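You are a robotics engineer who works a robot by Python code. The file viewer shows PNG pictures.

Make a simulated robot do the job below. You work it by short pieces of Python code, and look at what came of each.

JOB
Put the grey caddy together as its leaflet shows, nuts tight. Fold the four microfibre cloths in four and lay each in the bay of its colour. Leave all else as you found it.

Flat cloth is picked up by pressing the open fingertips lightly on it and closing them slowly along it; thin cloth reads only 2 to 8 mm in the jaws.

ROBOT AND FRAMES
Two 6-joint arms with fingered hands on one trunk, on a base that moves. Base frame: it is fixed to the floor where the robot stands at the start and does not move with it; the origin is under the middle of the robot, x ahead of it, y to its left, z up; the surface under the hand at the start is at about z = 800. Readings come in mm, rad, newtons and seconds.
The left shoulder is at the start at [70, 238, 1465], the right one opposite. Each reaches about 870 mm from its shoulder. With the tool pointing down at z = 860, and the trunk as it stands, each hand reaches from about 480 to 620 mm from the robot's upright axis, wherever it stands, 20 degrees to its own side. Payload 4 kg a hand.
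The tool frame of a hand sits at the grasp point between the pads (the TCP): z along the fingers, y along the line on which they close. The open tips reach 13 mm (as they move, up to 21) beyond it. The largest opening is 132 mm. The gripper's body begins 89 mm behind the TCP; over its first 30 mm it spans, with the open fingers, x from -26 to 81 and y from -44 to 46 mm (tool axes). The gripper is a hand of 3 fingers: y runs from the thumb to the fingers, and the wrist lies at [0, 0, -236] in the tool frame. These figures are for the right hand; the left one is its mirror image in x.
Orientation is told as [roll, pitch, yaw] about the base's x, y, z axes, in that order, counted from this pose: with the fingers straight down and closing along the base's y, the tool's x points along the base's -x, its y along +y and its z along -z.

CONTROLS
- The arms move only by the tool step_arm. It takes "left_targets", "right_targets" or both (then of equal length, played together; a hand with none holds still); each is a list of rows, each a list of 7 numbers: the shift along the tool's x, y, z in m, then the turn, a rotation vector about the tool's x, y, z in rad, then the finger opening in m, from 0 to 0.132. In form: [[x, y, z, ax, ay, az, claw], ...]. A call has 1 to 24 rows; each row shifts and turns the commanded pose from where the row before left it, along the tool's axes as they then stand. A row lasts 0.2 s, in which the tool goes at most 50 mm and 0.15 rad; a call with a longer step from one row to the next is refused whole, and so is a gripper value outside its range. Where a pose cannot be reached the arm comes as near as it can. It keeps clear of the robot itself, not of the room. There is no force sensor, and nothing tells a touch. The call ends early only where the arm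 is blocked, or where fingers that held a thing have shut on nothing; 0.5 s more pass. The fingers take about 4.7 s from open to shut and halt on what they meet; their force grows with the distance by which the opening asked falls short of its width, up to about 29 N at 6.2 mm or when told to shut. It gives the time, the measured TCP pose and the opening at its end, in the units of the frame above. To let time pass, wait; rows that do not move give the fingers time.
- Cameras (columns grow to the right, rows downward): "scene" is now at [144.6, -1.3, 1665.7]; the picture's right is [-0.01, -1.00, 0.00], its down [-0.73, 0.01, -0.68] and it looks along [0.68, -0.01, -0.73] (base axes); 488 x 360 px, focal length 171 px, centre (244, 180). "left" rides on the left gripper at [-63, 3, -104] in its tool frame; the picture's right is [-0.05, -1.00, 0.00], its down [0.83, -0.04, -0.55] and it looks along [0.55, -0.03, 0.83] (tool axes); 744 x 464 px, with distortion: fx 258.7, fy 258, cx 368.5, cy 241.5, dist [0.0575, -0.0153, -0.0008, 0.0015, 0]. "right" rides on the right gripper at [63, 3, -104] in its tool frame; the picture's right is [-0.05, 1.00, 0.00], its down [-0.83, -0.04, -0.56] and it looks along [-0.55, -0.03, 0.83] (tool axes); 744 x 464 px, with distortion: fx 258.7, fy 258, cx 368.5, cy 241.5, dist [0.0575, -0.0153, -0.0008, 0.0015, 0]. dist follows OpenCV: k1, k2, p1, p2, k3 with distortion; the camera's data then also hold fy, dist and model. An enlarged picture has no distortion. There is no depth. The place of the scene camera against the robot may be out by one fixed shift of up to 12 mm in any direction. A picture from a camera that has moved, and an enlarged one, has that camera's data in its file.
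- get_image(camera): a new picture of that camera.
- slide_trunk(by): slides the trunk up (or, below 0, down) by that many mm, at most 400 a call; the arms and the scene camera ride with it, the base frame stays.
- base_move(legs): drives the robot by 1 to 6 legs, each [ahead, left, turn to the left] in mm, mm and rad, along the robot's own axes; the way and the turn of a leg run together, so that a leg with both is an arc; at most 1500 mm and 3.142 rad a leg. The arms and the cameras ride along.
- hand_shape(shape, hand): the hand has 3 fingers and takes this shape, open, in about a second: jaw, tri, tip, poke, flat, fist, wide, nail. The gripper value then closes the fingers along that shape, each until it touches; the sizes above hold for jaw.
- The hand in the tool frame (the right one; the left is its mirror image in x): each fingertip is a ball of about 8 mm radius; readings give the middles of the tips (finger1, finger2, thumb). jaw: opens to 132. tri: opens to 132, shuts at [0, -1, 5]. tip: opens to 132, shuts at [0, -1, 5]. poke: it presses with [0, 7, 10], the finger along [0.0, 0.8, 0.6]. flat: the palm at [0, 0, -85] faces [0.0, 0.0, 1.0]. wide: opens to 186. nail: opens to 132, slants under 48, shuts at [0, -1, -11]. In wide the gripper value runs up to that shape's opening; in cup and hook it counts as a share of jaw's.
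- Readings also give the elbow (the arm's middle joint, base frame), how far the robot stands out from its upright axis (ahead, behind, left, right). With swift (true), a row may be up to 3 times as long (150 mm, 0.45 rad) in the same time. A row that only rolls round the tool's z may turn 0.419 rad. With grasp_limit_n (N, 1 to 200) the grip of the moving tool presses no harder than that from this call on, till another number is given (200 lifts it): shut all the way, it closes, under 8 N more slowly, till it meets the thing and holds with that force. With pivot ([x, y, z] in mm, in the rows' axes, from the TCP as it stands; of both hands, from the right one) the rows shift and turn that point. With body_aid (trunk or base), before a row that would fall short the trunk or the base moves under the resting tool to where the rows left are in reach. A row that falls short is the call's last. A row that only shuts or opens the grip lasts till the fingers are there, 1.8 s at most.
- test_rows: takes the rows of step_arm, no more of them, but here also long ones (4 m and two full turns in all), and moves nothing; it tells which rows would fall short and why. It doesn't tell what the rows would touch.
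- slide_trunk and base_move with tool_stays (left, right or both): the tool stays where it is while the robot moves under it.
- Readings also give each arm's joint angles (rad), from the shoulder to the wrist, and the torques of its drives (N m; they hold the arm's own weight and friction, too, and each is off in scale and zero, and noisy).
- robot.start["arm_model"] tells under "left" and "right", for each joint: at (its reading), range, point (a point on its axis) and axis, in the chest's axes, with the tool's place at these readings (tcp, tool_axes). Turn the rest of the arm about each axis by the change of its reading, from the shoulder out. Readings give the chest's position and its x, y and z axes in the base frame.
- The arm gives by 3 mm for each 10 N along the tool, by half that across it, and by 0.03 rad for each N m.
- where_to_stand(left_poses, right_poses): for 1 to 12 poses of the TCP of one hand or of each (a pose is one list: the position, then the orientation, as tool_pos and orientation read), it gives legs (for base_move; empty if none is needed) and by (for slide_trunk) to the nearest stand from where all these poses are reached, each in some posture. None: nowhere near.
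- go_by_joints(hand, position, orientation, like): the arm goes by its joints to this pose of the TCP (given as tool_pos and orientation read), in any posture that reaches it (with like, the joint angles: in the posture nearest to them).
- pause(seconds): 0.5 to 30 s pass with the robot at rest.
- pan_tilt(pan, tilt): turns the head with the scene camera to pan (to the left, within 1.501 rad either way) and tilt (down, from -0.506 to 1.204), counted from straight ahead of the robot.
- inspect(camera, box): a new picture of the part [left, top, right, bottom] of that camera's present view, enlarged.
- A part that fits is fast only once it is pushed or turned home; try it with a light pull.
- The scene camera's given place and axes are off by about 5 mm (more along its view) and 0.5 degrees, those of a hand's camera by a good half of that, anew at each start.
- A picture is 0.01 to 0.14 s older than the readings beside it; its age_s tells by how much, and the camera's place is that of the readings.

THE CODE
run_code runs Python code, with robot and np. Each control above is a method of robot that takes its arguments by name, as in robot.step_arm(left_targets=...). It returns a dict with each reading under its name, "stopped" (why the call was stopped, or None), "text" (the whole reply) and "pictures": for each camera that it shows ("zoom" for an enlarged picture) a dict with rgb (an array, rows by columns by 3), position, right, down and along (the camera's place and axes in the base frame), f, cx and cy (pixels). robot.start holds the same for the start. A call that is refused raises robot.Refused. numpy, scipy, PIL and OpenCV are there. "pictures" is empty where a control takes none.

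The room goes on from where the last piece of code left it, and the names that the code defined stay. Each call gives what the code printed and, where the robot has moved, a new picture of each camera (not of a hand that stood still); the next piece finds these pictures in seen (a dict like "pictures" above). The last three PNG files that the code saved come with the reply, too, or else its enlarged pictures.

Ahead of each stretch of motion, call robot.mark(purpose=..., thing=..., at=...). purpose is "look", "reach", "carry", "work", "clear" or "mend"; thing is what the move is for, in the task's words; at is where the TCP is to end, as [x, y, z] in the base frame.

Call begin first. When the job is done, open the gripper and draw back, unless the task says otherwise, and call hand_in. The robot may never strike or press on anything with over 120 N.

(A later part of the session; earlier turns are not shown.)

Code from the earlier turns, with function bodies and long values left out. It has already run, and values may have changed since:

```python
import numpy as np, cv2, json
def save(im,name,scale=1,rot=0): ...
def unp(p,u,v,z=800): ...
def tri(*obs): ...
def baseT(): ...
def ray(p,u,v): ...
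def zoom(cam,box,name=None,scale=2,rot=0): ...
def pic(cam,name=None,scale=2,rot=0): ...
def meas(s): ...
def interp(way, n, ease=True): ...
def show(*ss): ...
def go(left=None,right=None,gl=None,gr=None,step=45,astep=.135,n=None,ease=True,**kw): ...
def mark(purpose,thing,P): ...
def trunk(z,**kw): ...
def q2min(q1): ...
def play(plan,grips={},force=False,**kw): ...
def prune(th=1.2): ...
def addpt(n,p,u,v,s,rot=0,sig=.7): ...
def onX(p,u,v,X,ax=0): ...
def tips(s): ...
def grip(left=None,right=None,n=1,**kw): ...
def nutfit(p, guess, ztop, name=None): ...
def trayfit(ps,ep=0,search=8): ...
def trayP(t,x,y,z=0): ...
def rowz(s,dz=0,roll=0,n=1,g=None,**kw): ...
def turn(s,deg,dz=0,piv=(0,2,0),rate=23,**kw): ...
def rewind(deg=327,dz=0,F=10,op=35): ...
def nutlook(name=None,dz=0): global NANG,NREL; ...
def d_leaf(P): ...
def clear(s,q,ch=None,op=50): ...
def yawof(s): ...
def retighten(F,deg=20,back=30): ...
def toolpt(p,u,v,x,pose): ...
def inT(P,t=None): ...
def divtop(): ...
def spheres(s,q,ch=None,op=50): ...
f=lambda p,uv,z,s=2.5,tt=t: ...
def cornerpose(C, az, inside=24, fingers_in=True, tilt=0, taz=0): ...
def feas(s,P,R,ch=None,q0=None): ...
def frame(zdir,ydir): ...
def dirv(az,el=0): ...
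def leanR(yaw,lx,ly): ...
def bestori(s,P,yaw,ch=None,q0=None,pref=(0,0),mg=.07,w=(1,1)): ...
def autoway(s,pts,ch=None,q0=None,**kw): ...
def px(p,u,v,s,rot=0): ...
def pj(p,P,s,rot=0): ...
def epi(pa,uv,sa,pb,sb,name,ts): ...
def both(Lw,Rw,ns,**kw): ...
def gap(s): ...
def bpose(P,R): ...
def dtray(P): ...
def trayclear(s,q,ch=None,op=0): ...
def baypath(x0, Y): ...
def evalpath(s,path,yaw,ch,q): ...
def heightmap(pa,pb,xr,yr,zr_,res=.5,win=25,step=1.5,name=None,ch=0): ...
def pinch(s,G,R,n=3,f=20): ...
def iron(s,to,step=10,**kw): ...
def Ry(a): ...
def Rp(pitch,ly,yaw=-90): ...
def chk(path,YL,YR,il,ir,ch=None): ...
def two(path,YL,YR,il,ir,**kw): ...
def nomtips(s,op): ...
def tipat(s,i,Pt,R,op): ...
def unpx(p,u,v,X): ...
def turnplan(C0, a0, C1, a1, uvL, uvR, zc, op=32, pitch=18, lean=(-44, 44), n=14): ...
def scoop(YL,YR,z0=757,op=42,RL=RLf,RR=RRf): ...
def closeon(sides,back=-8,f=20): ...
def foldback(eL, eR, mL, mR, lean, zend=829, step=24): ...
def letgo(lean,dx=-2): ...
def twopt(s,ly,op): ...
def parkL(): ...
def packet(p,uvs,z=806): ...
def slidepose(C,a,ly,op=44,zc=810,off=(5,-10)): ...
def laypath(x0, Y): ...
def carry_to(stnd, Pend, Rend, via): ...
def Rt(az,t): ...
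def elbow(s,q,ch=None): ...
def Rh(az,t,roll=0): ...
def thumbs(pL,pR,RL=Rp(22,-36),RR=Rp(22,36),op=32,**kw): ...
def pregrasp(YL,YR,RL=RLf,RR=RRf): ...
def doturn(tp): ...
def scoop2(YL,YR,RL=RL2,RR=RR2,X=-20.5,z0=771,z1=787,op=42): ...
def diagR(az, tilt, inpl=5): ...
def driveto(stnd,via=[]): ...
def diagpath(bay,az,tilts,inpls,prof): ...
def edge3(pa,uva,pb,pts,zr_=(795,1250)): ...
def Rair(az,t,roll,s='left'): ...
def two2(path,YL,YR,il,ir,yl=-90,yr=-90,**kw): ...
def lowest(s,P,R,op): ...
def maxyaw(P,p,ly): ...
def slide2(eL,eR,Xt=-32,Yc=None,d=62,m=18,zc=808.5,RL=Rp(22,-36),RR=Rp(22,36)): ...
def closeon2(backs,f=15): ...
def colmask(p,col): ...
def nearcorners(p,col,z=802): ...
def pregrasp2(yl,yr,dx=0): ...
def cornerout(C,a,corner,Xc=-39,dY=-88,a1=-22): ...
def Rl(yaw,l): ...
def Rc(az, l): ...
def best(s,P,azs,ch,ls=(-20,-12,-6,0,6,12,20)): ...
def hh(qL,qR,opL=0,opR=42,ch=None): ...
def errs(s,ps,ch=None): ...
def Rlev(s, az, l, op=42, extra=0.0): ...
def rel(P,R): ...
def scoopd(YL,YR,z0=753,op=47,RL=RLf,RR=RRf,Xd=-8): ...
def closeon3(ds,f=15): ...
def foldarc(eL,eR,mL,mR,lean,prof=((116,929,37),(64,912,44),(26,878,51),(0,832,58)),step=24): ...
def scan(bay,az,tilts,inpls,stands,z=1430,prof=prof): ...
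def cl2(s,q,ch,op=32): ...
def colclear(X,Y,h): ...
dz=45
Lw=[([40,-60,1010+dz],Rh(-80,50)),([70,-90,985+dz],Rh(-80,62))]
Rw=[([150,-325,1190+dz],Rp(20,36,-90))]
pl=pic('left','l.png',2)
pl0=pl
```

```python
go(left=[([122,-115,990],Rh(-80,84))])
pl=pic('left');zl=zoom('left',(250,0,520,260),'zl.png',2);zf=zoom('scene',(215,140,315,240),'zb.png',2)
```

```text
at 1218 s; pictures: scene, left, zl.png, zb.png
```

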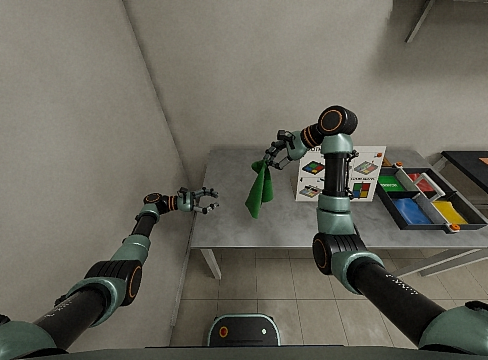

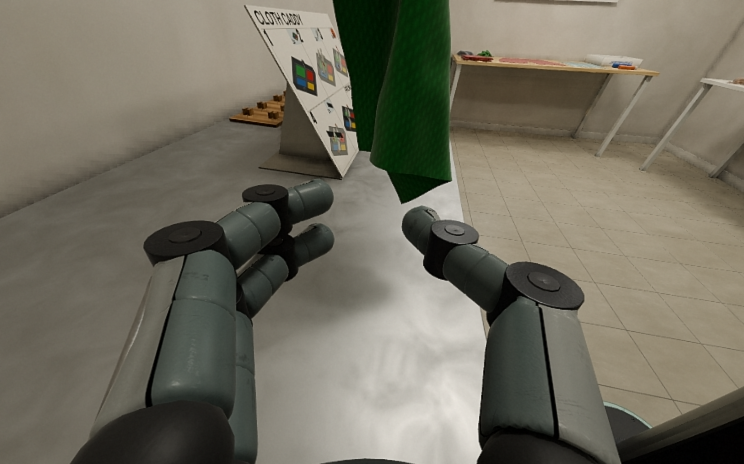

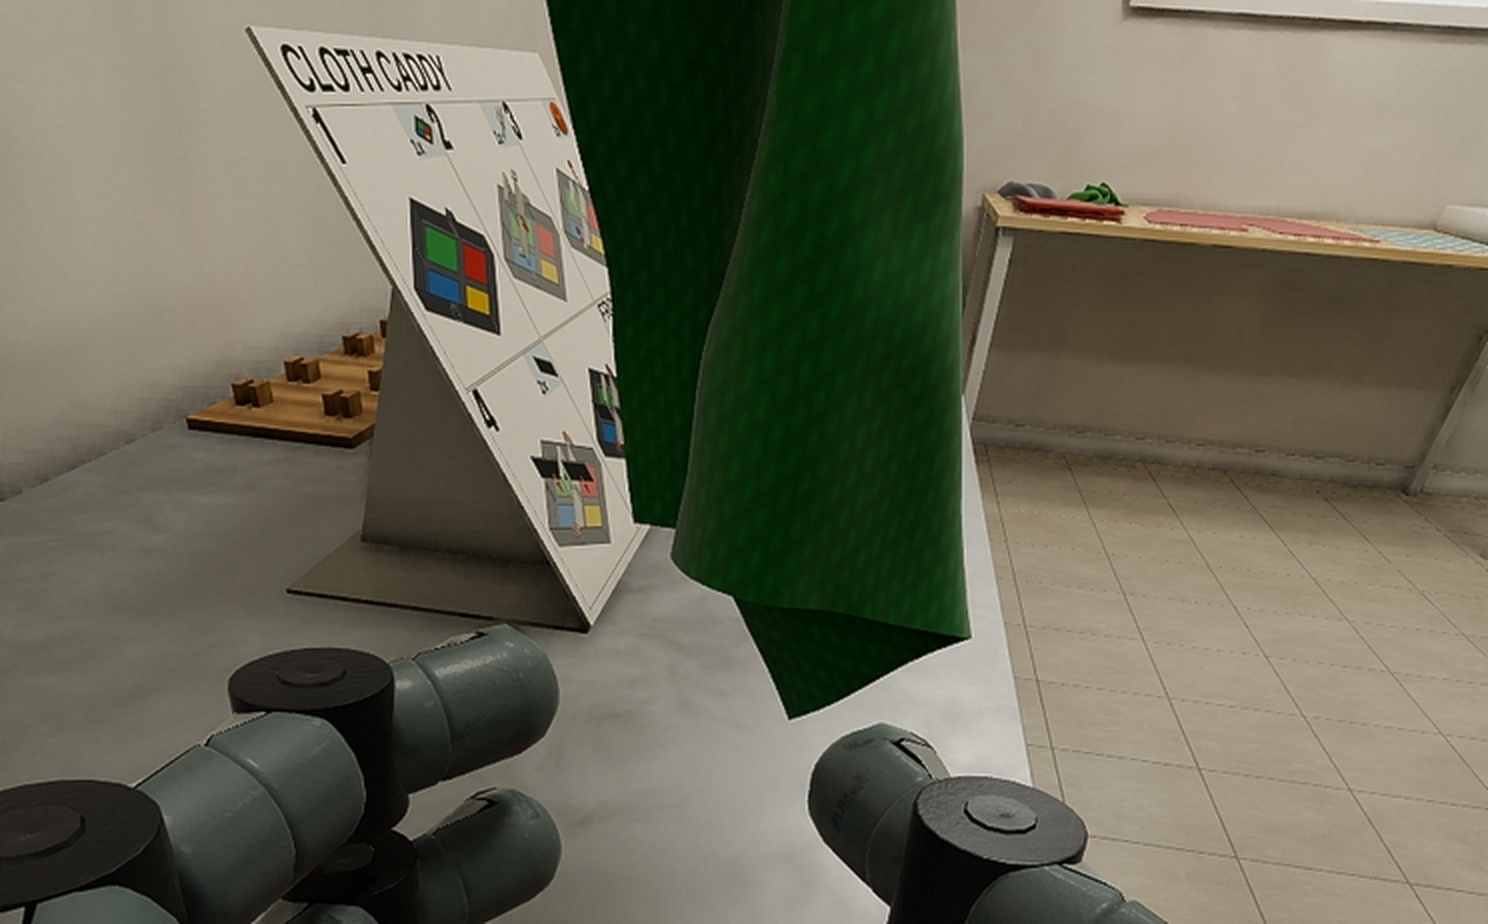

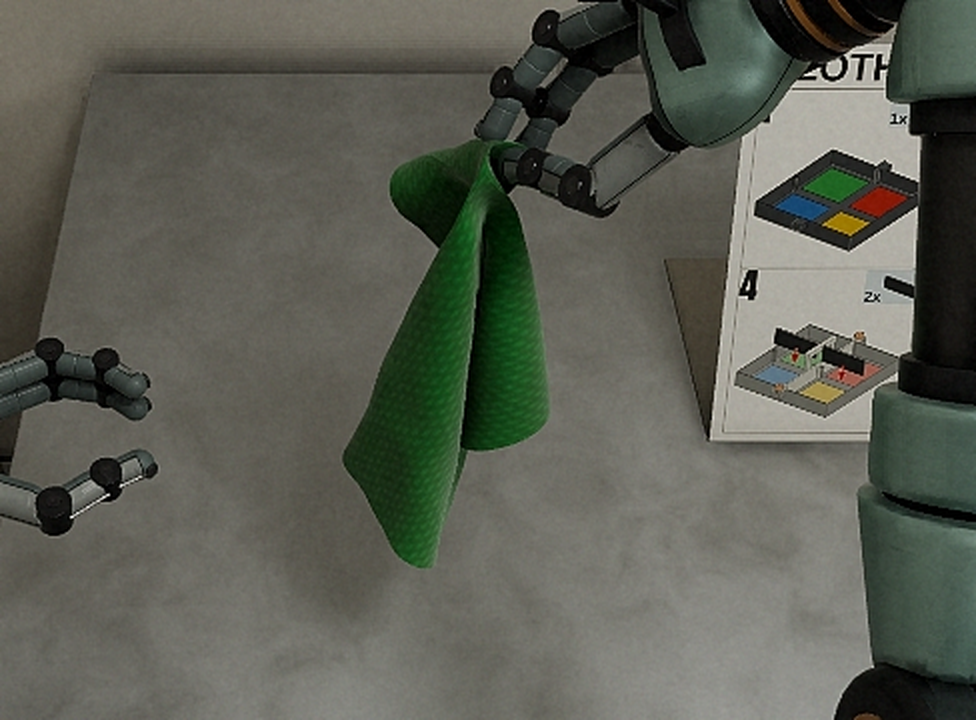

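```python
print('C3',tri(px(zl,635,523,2),px(pl0,623,70,2)),'C2',tri(px(zl,790,718,2),px(pl0,731,214,2)))
print('lobe left',tri(px(zl,675,560,2),px(zf,344,458,2)),'lobe near',tri(px(zl,970,637,2),px(zf,428,568,2)))
o,d=ray(*px(zl,635,523,2));
for t in(300,340,380): P=o+d*t;print(np.round(P),pj(zf,P,2),np.round(np.linalg.norm(P-meas('right')[0])))
save(np.clip((zoom('left',(330,60,420,190))['rgb']/255.)**.5*255,0,255).astype(np.uint8),'g0.png',1.5)
save(pl0['rgb'][:120,280:440],'g1.png',6)
```

```text
C3 (array([ 176.2, -329.9,  940.4]), [0.5, 0.5]) C2 (array([ 115.5, -324.6,  877.1]), [0.7, 0.7])
lobe left (array([ 137.6, -243.5,  958.8]), [12.3, 12.3]) lobe near (array([  64.5, -292.5,  932.3]), [1.3, 1.3])
[ 169. -295.  954.] [[427. 401.]] 238.0
[ 177. -332.  940.] [[482. 404.]] 251.0
[ 185. -368.  926.] [[534. 407.]] 269.0
at 1218 s; pictures: g0.png, g1.png
```

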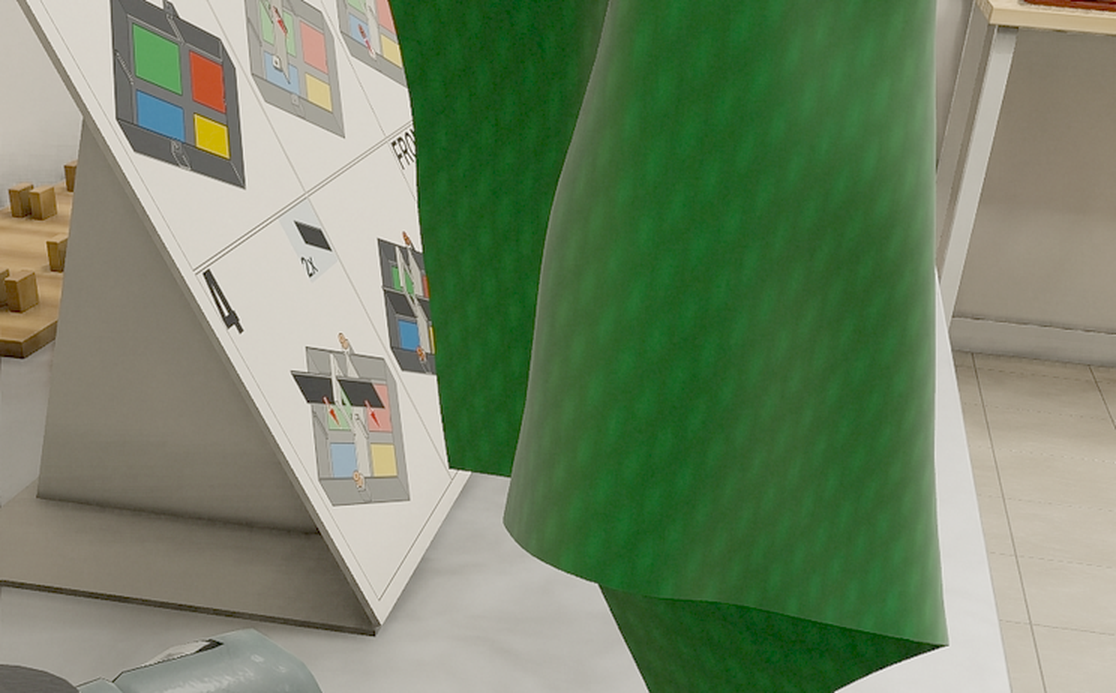

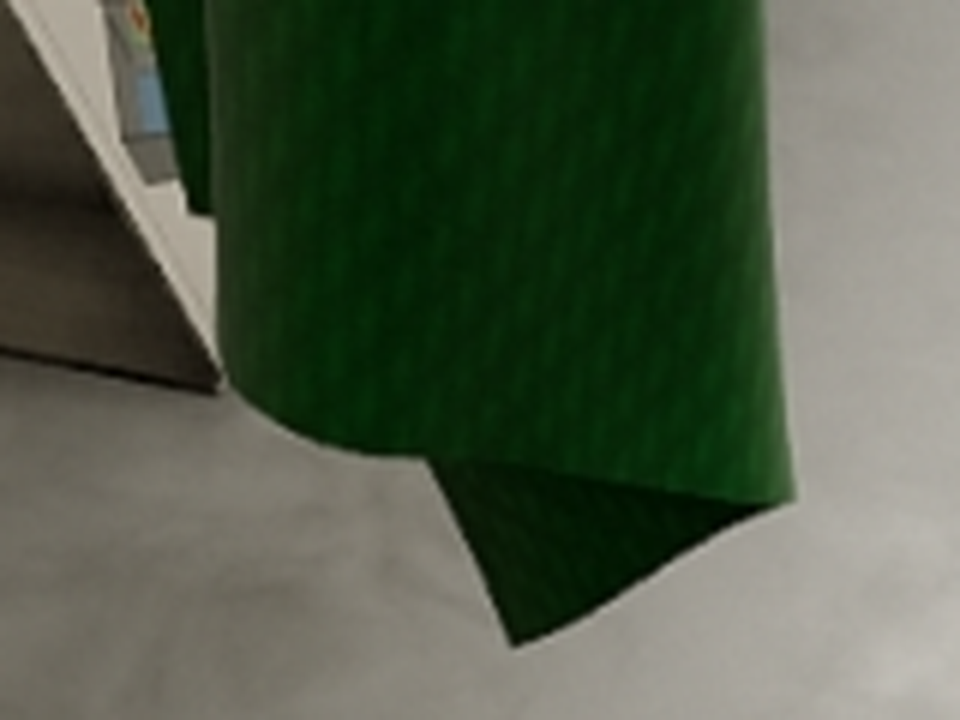

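```python
zf=zoom('scene',(240,185,280,222),'zb.png',2);zl=zoom('left',(345,120,465,210),'zl.png',2)
```

```text
at 1218 s; pictures: zb.png, zl.png
```

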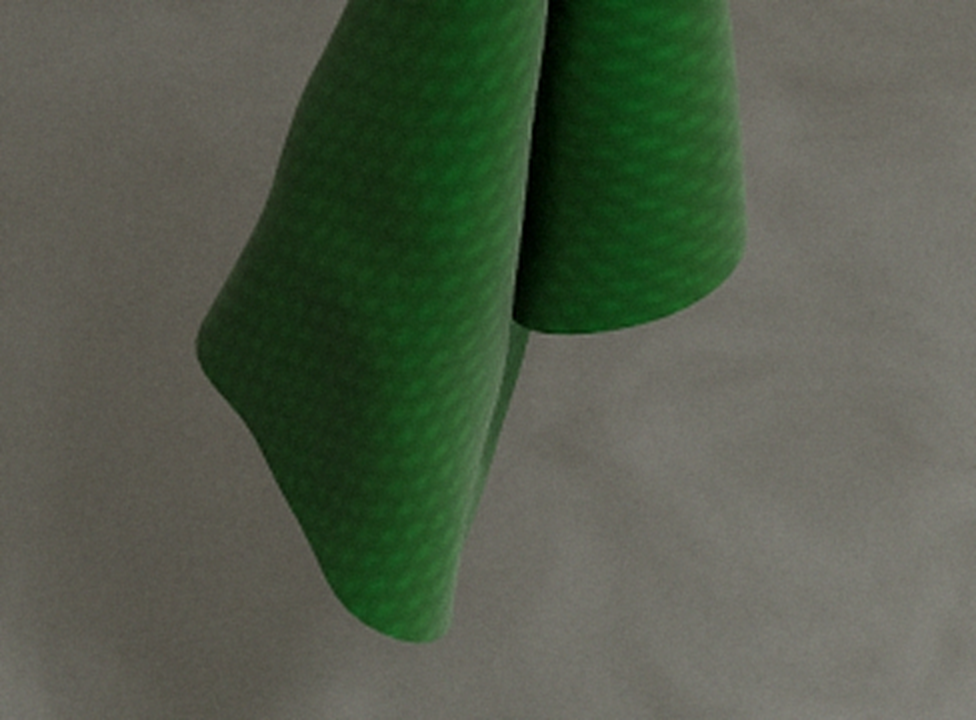

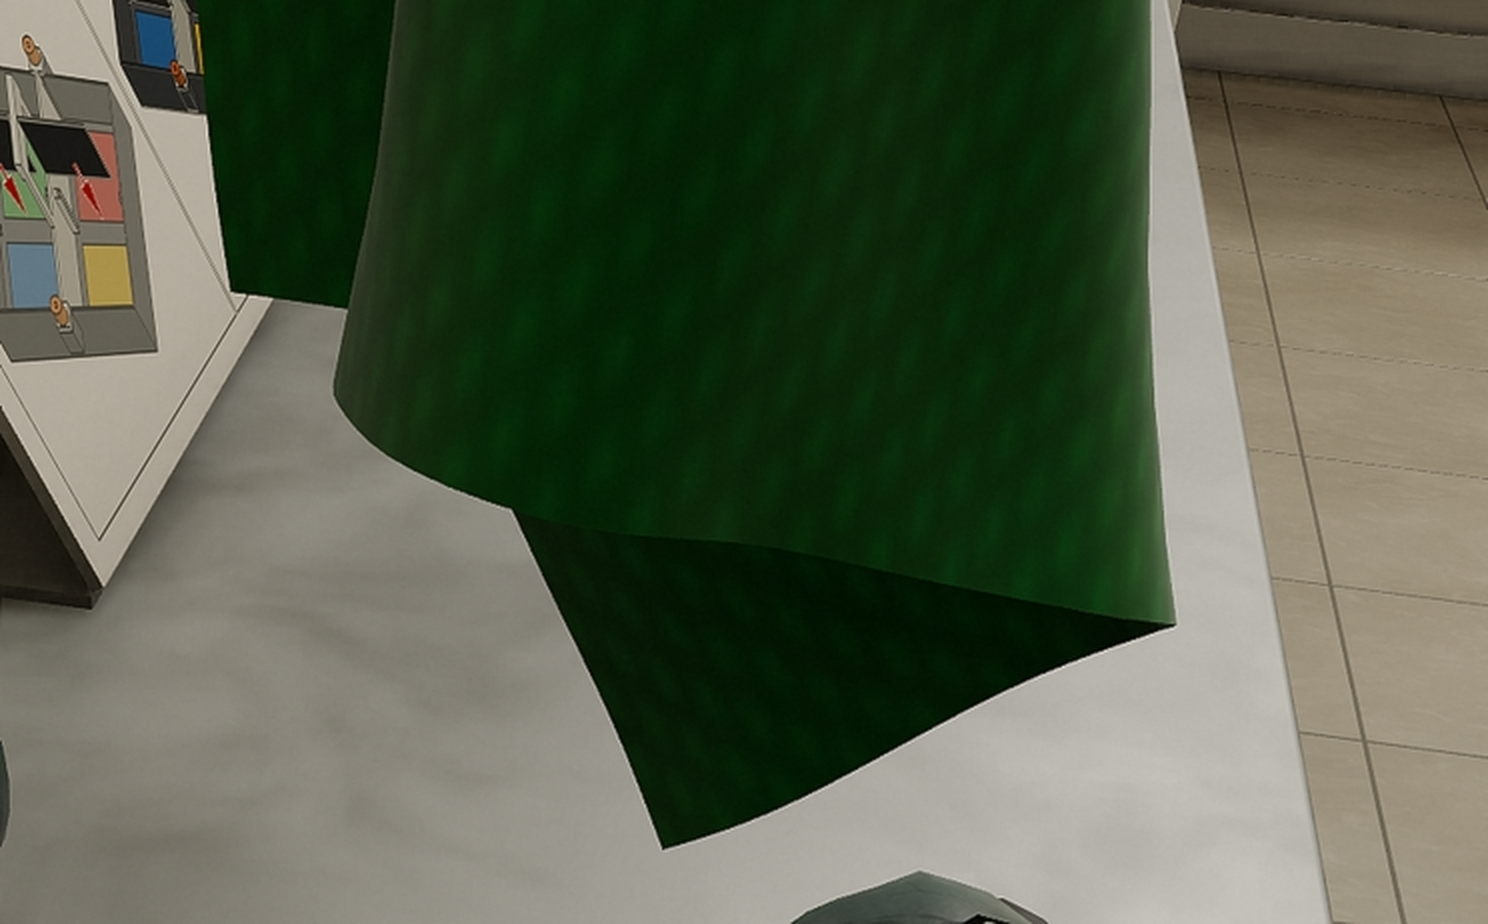

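```python
poly=[(197,345),(200,365),(212,387),(248,427),(285,495),(330,585),(360,618),(400,638),(430,642),(450,628)]
for uv in[(380,452),(450,488),(520,512),(620,534),(760,546),(900,573),(1050,603),(1140,620),(1174,625)]: print(uv,edge3(zl,uv,zf,poly))
pl1=[(632,105),(637,125),(655,141),(680,151),(710,153),(760,158),(800,165),(823,166)]
for uv in[(334,392),(380,452),(450,488)]: print('L-L',uv,edge3(zl,uv,pl0,pl1))
print('C3',tri(px(zl,231,292,2),px(pl0,623,70,2)),'C2',tri(px(zl,663,849,2),px(pl0,731,214,2)))
```

```text
(380, 452) (array([ 144.4, -243.8,  962.2]), 69.4)
(450, 488) (array([ 137.9, -243.2,  960. ]), 40.2)
(520, 512) (array([ 131.4, -242.3,  959. ]), 14.0)
(620, 534) (array([ 122.5, -243.5,  957.6]), 0.8)
(760, 546) (array([ 110.3, -252.6,  954. ]), 0.4)
(900, 573) (array([  97. , -260.6,  949.5]), 0.7)
(1050, 603) (array([  82. , -267.8,  945.1]), 0.9)
(1140, 620) (array([  72.2, -274.8,  941.3]), 0.4)
(1174, 625) (array([  66.7, -288.2,  935. ]), 0.1)
L-L (334, 392) (array([ 154.6, -278.2,  952.8]), 1.0)
L-L (380, 452) (array([ 146.9, -260.1,  955.1]), 0.3)
L-L (450, 488) (array([ 138.8, -250.4,  956.8]), 0.3)
C3 (array([ 175.4, -327.1,  942.2]), [1.0, 1.0]) C2 (array([ 116.1, -326.9,  875.9]), [1.0, 1.0])
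at 1218 s; pictures: none, as the robot has not moved
```

```python
G=np.array([121,-267,974.]);RG=Rh(-96,74)
w=[(G-RG[:,2]*55,RG),(G,RG)]
ps=interp([meas('left')]+w,8);print(errs('left',ps),G+nomtips('left',72)@RG.T)
mark('reach','green cloth',G);go(left=w,gl=72,n=8)
zl=zoom('left',(230,60,520,320),'zl.png',2);zf=zoom('scene',(225,170,295,230),'zb.png',2);print(gap('left'))
```

```text
[(0, 0.39), (0, 0.36), (0, 0.34), (0, 0.31), (0, 0.29), (0, 0.26), (0, 0.22), (0, 0.21)] [[ 164.4 -279.7  984.2]
 [ 165.1 -273.1  961.1]
 [  75.8 -266.1  972.9]]
[89.6 89.3 88.6]
at 1221 s; pictures: scene, left, zl.png, zb.png
```

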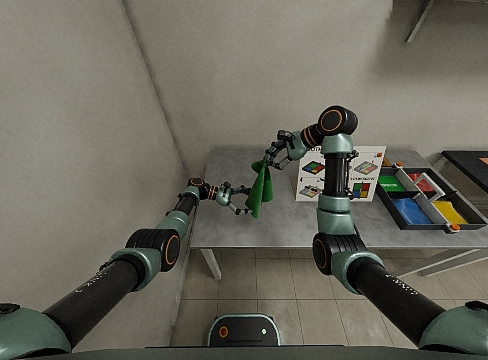

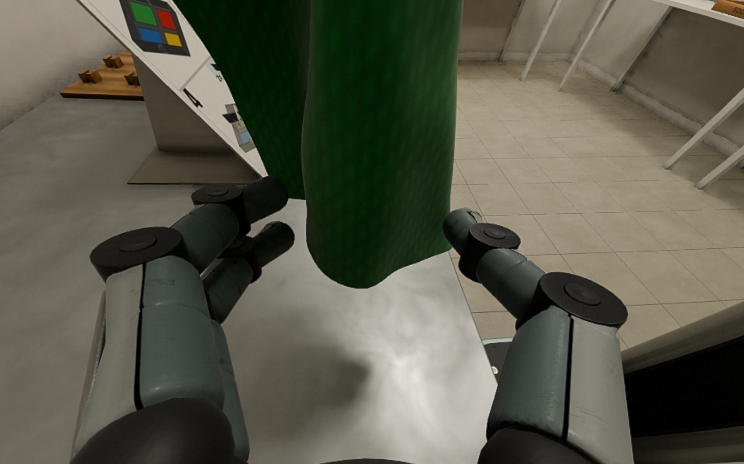

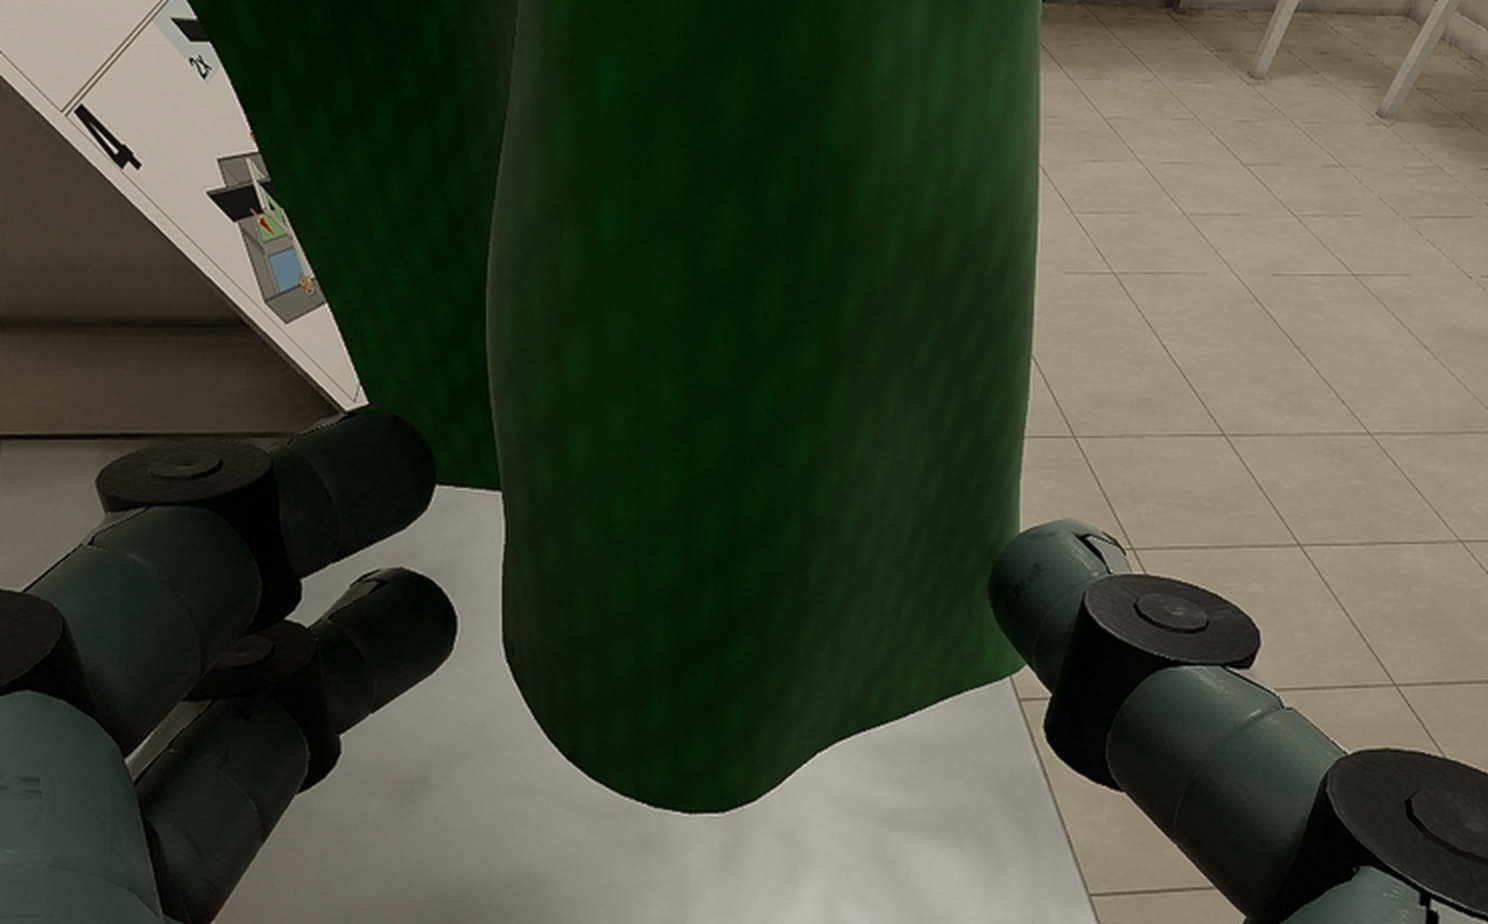

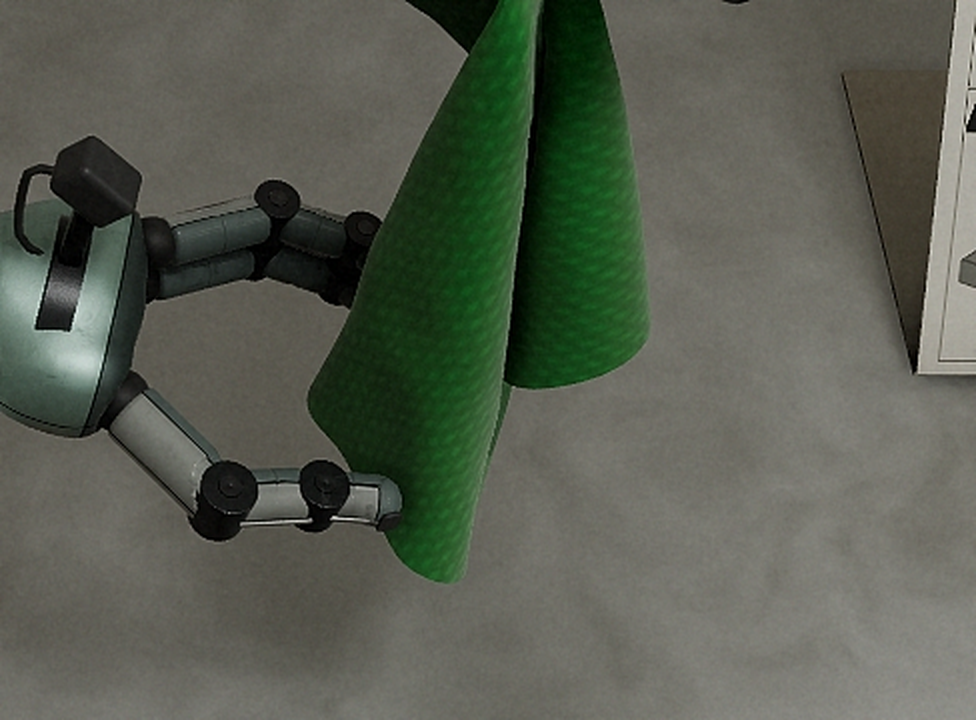

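```python
P,R=meas('left')
go(left=[(P+[6,-3,0],R)],n=10,gl=np.linspace(66,16,10),ease=False)
grip(left=0,grasp_limit_n=20);print(gap('left'),gap('right'))
zl=zoom('left',(230,60,520,320),'zl.png',2);zf=zoom('scene',(225,170,295,230),'zb.png',2)
```

```text
[17.9 18.2 13.6] [21.5 19.  16.1]
at 1227 s; pictures: scene, left, zl.png, zb.png
```

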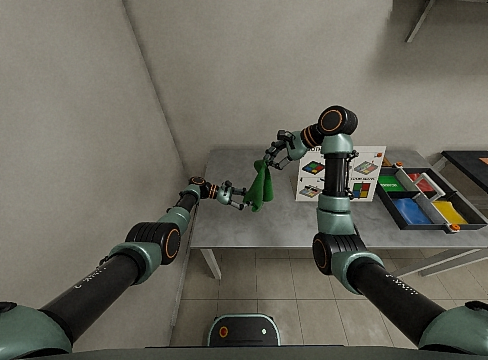

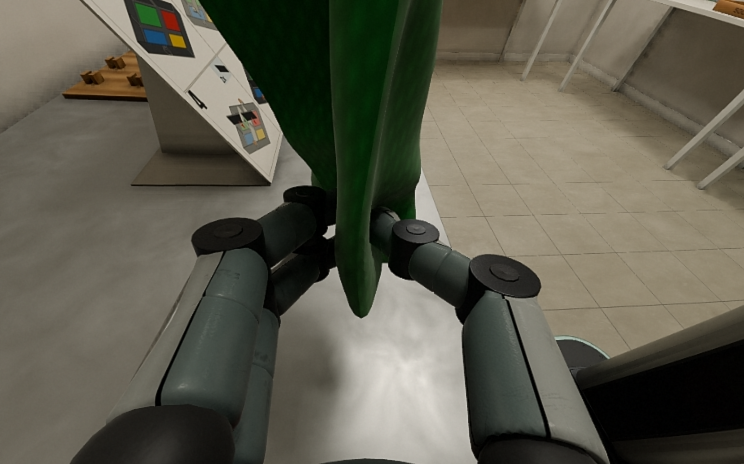

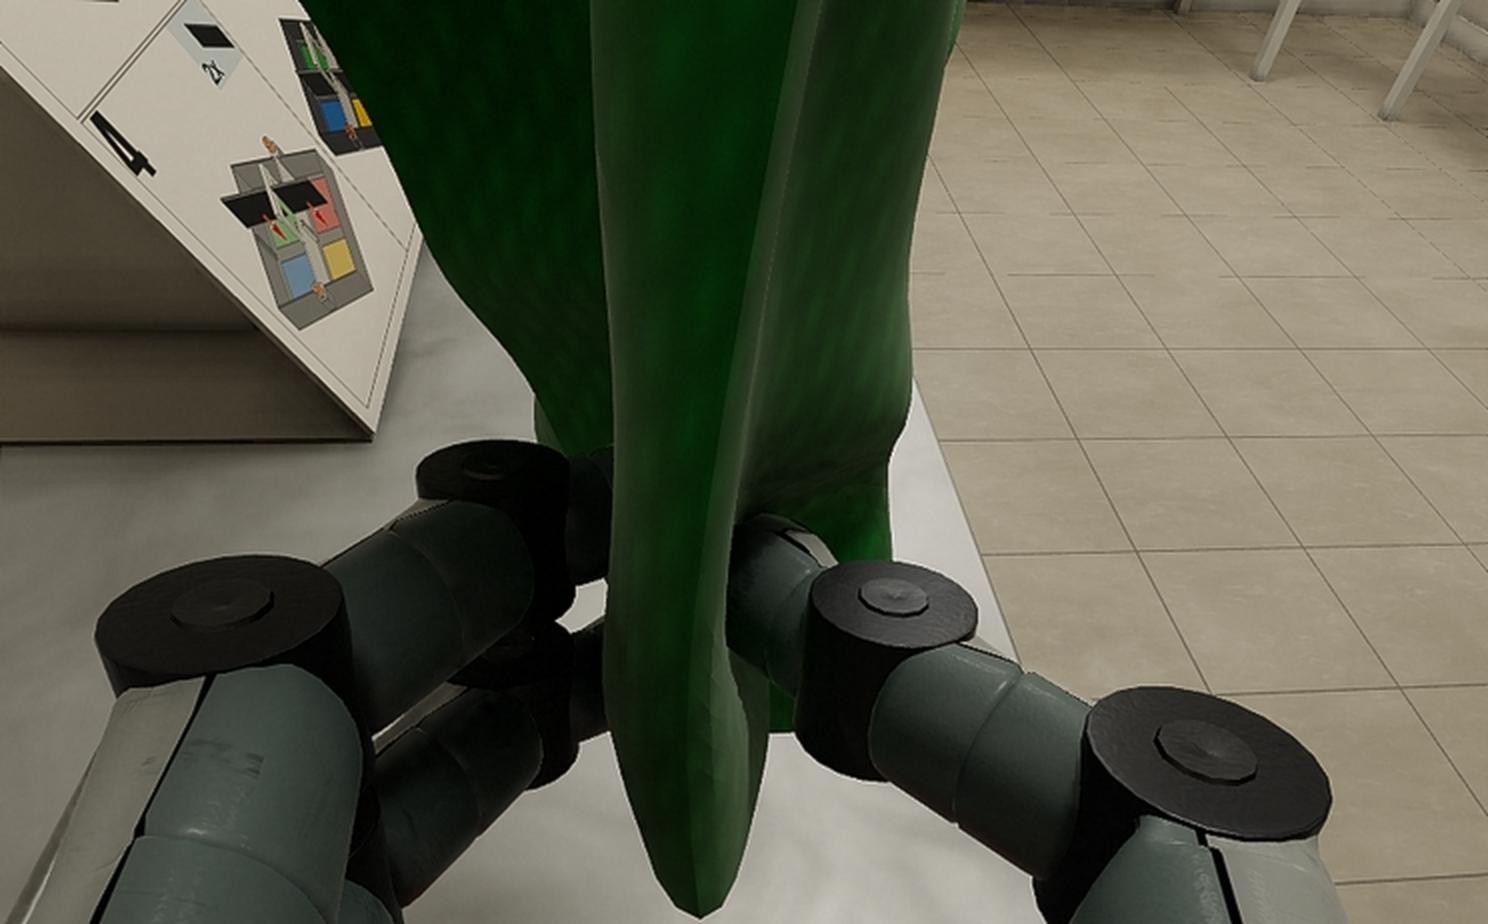

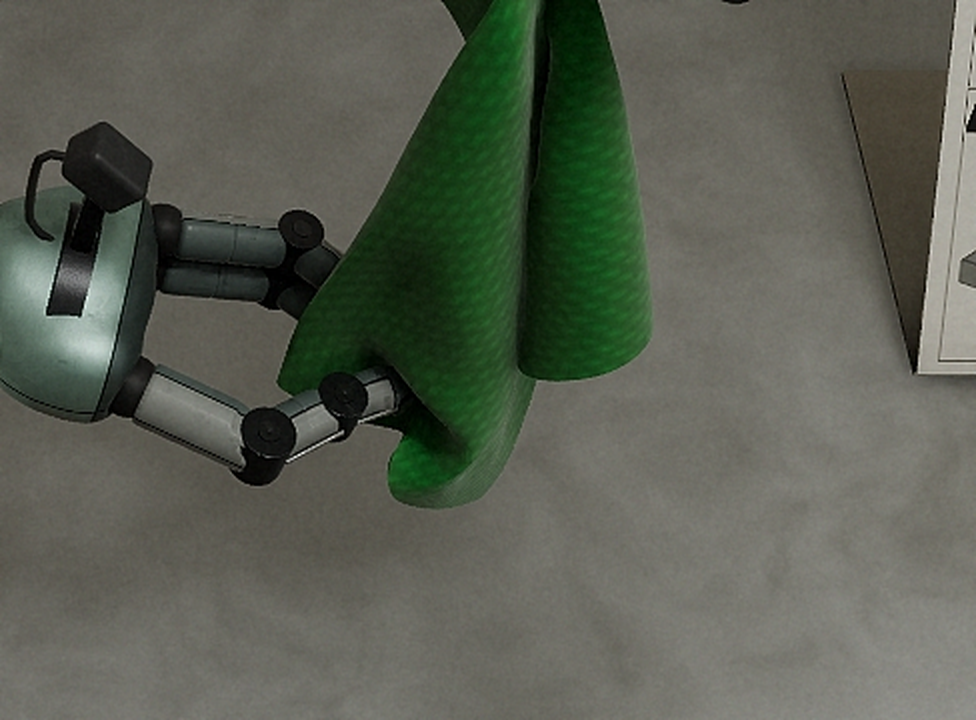

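```python
Yc=baseT()[1];YL,YR=Yc+107,Yc-107
Lw=[([75,-180,990],Rp(10,-52,-90)),([-42,YL,1012],Rp(15,-38,-88))]
Rw=[([82,YR,1118],Rp(17,37,-90)),([-42,YR,1062],Rp(15,38,-90))]
pp=both(Lw,Rw,[5,6])
for s in pp: print(errs(s,pp[s]))
print([round(np.linalg.norm(a[0]-b[0])) for a,b in zip(pp['left'],pp['right'])])
mark('work','green cloth',Rw[-1][0]);play(pp);print(gap('left'),gap('right'))
zf=zoom('scene',(190,200,300,300),'zb.png',2)
```

```text
[(0, 0.18), (0, 0.16), (0, 0.16), (0, 0.16), (0, 0.18), (0, 0.18), (0, 0.19), (0, 0.2), (0, 0.2), (0, 0.21), (0, 0.22)]
[(0, 0.07), (0, 0.08), (0, 0.09), (0, 0.1), (0, 0.12), (0, 0.12), (0, 0.13), (0, 0.15), (0, 0.16), (0, 0.19), (0, 0.22)]
[214, 208, 206, 207, 213, 211, 211, 212, 213, 216, 220]
[17.9 18.3 13.2] [21.5 19.5 16.6]
at 1230 s; pictures: scene, right, left, zb.png
```

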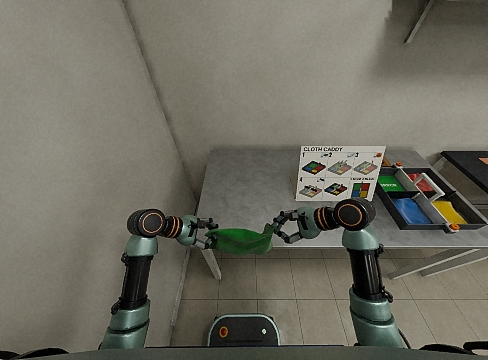

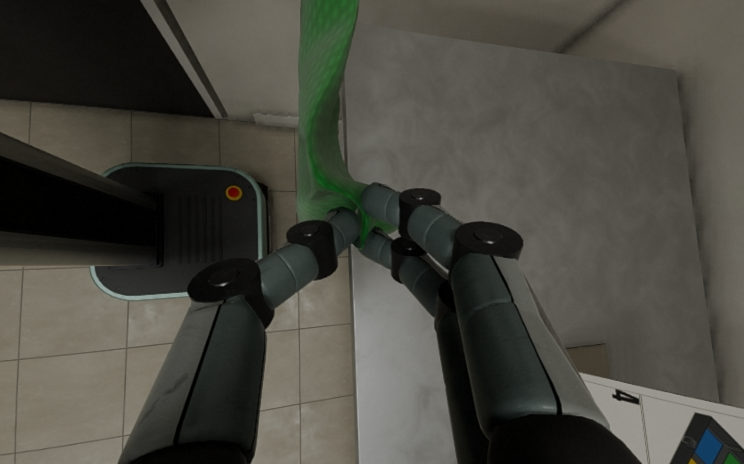

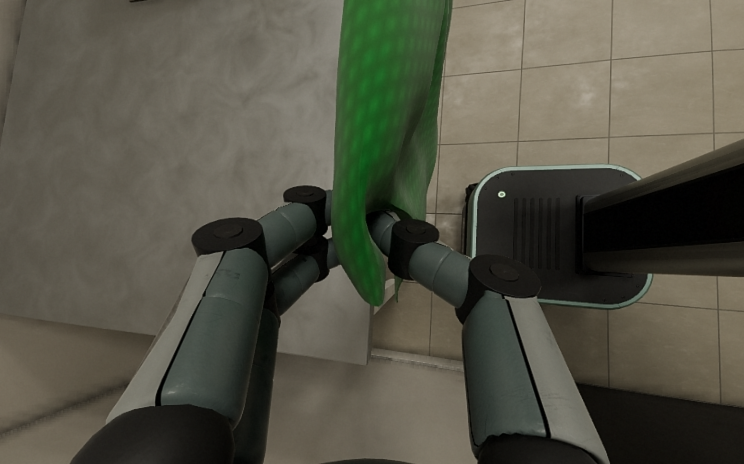

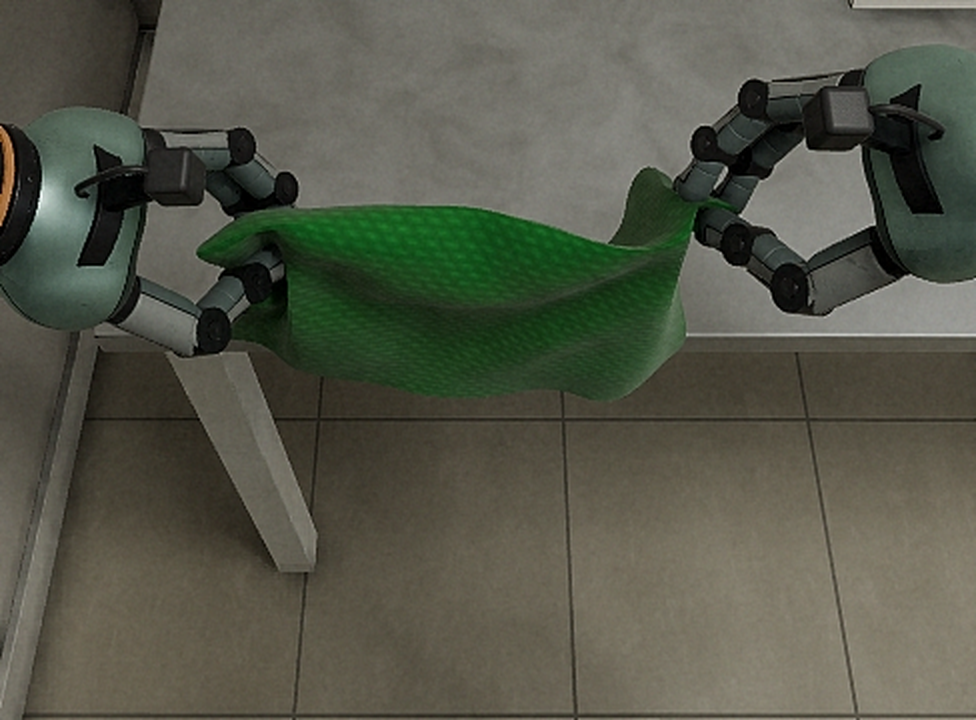

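```python
YL+=2;YR-=2
Lw=[([X,YL,z],Rp(p,-l,-88)) for X,z,p,l in[(-50,890,18,38),(-6,864,24,37),(38,848,32,37),(80,836,42,38)]]
Rw=[([X,YR,z],Rp(p,l,-90)) for X,z,p,l in[(-50,938,16,38),(10,905,22,37),(76,866,32,37),(132,838,42,38)]]
pp=both(Lw,Rw,[4,3,3,3])
for s in pp: print(errs(s,pp[s]))
print([round(np.linalg.norm(a[0]-b[0])) for a,b in zip(pp['left'],pp['right'])])
mark('work','green cloth',Rw[-1][0]);play(pp);print(gap('left'),gap('right'))
zf=zoom('scene',(190,180,300,262),'zb.png',2)
```

```text
[(0, 0.21), (0, 0.21), (0, 0.21), (0, 0.21), (0, 0.2), (0, 0.19), (0, 0.19), (0, 0.19), (0, 0.19), (0, 0.18), (0, 0.19), (0, 0.19), (0, 0.19)]
[(0, 0.3), (0, 0.29), (0, 0.28), (0, 0.27), (0, 0.26), (0, 0.25), (0, 0.24), (0, 0.23), (0, 0.22), (0, 0.22), (0, 0.22), (0, 0.22), (0, 0.21)]
[220, 221, 222, 223, 223, 223, 222, 222, 222, 222, 222, 223, 224]
[18.5 18.1 13.7] [21.4 19.5 16.3]
at 1234 s; pictures: scene, right, left, zb.png
```

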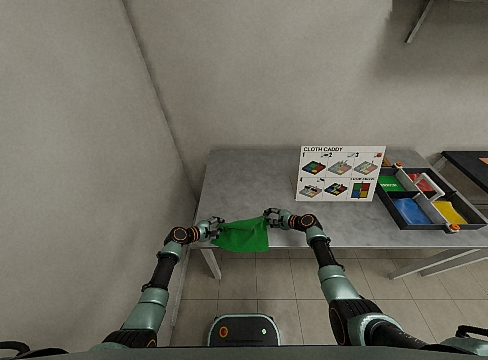

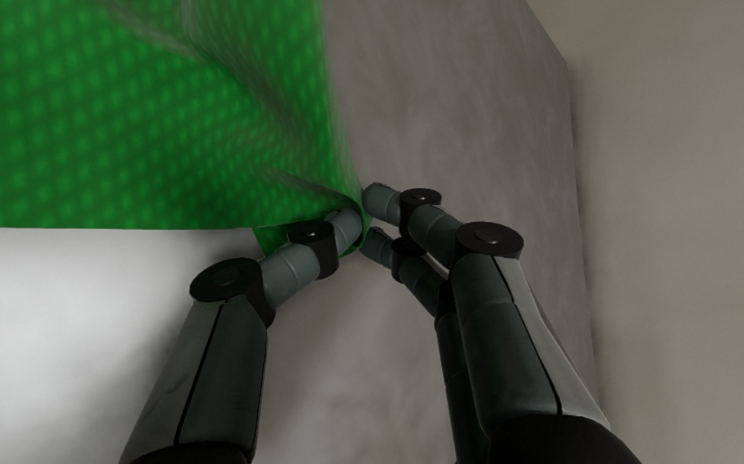

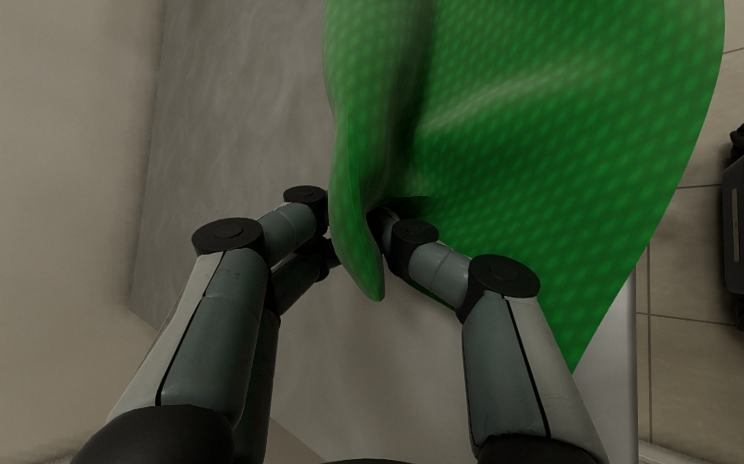

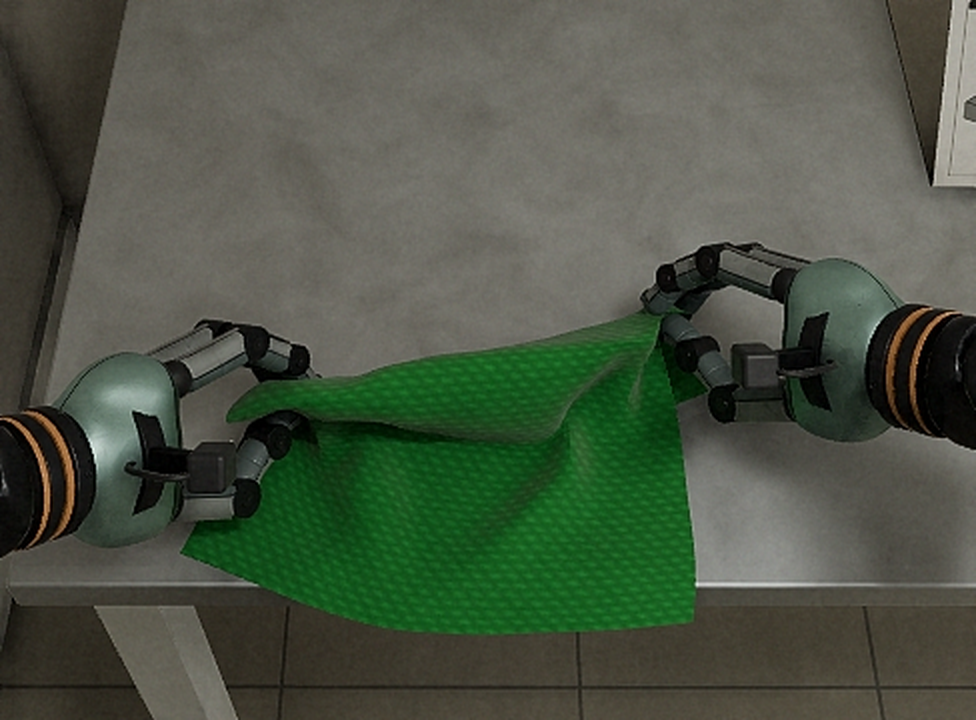

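```python
PL,RL_=meas('left');PR,RR_=meas('right')
mark('clear','green cloth',PR+[-12,-30,40])
go(left=[(PL+[2,0,5],RL_)],right=[(PR+[0,0,4],RR_)],n=4,gl=[7,14,20,26],gr=[7,14,20,26],ease=False)
go(left=[(PL+[-2,22,24],Rp(36,-38)),(PL+[-8,44,56],Rp(28,-37))],right=[(PR+[-8,-24,14],Rp(38,38)),(PR+[-30,-30,46],Rp(28,37))],n=4,gl=32,gr=32)
zf=zoom('scene',(190,180,300,262),'zb.png',2)
```

```text
at 1237 s; pictures: scene, right, left, zb.png
```

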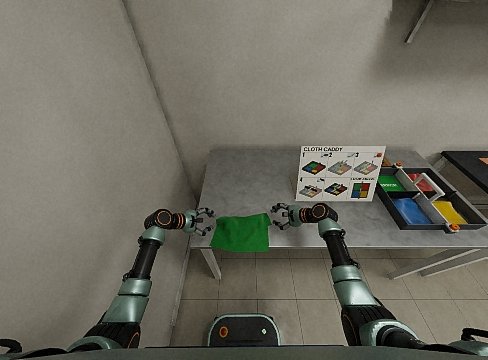

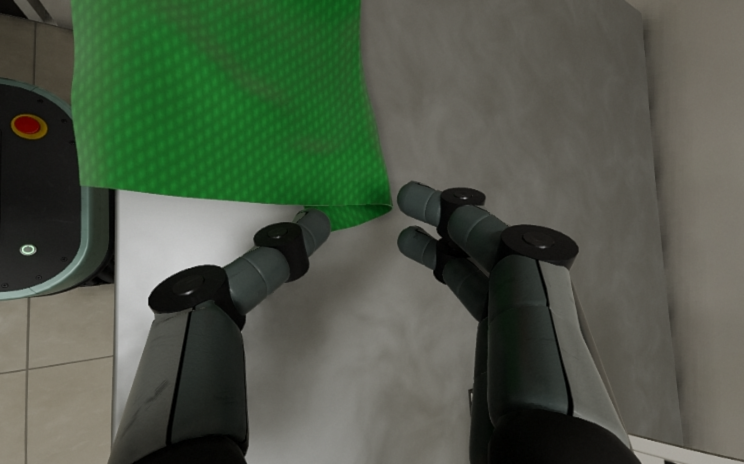

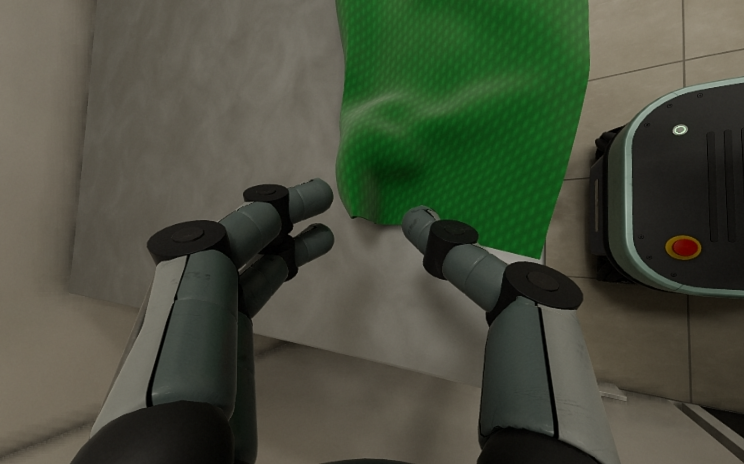

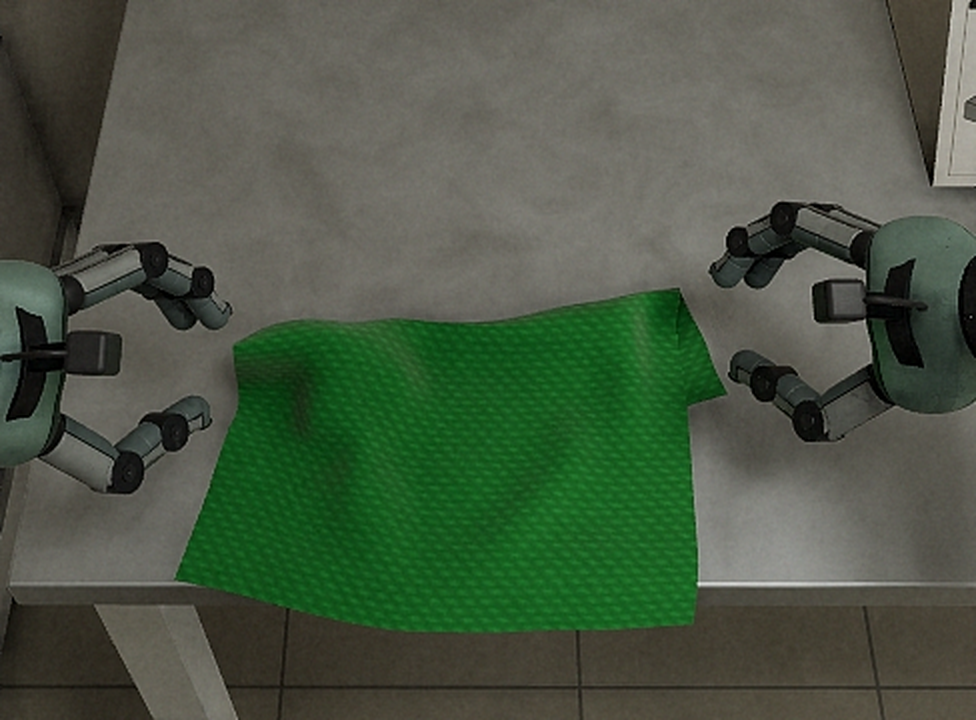

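```python
eL=unp(*px(zf,175,579,2),802);eR=unp(*px(zf,694,623,2),797);print(eL,eR)
a=eL[:2]+[36,-28];b=eR[:2]+[50,20];sh=Yc-(eL[1]+eR[1])/2
a1=a+[-28-eL[0],sh];b1=b+[-28-eR[0],sh];print(a,a1,b,b1)
mark('work','green cloth',np.r_[b1,820])
thumbs([np.r_[a,842],np.r_[a,808.5]],[np.r_[b,842],np.r_[b,808.5]],step=30,astep=.14)
thumbs([np.r_[a1,808.5]],[np.r_[b1,808.5]],step=14,n=3)
zf=zoom('scene',(190,180,300,262),'zb.png',2)
```

```text
[ -3.7 -79.8 802. ] [ -24.2 -348.9  797. ]
[  32.3 -107.8] [   8.  -136.5] [  25.8 -328.9] [  22.  -357.6]
at 1239 s; pictures: scene, right, left, zb.png
```

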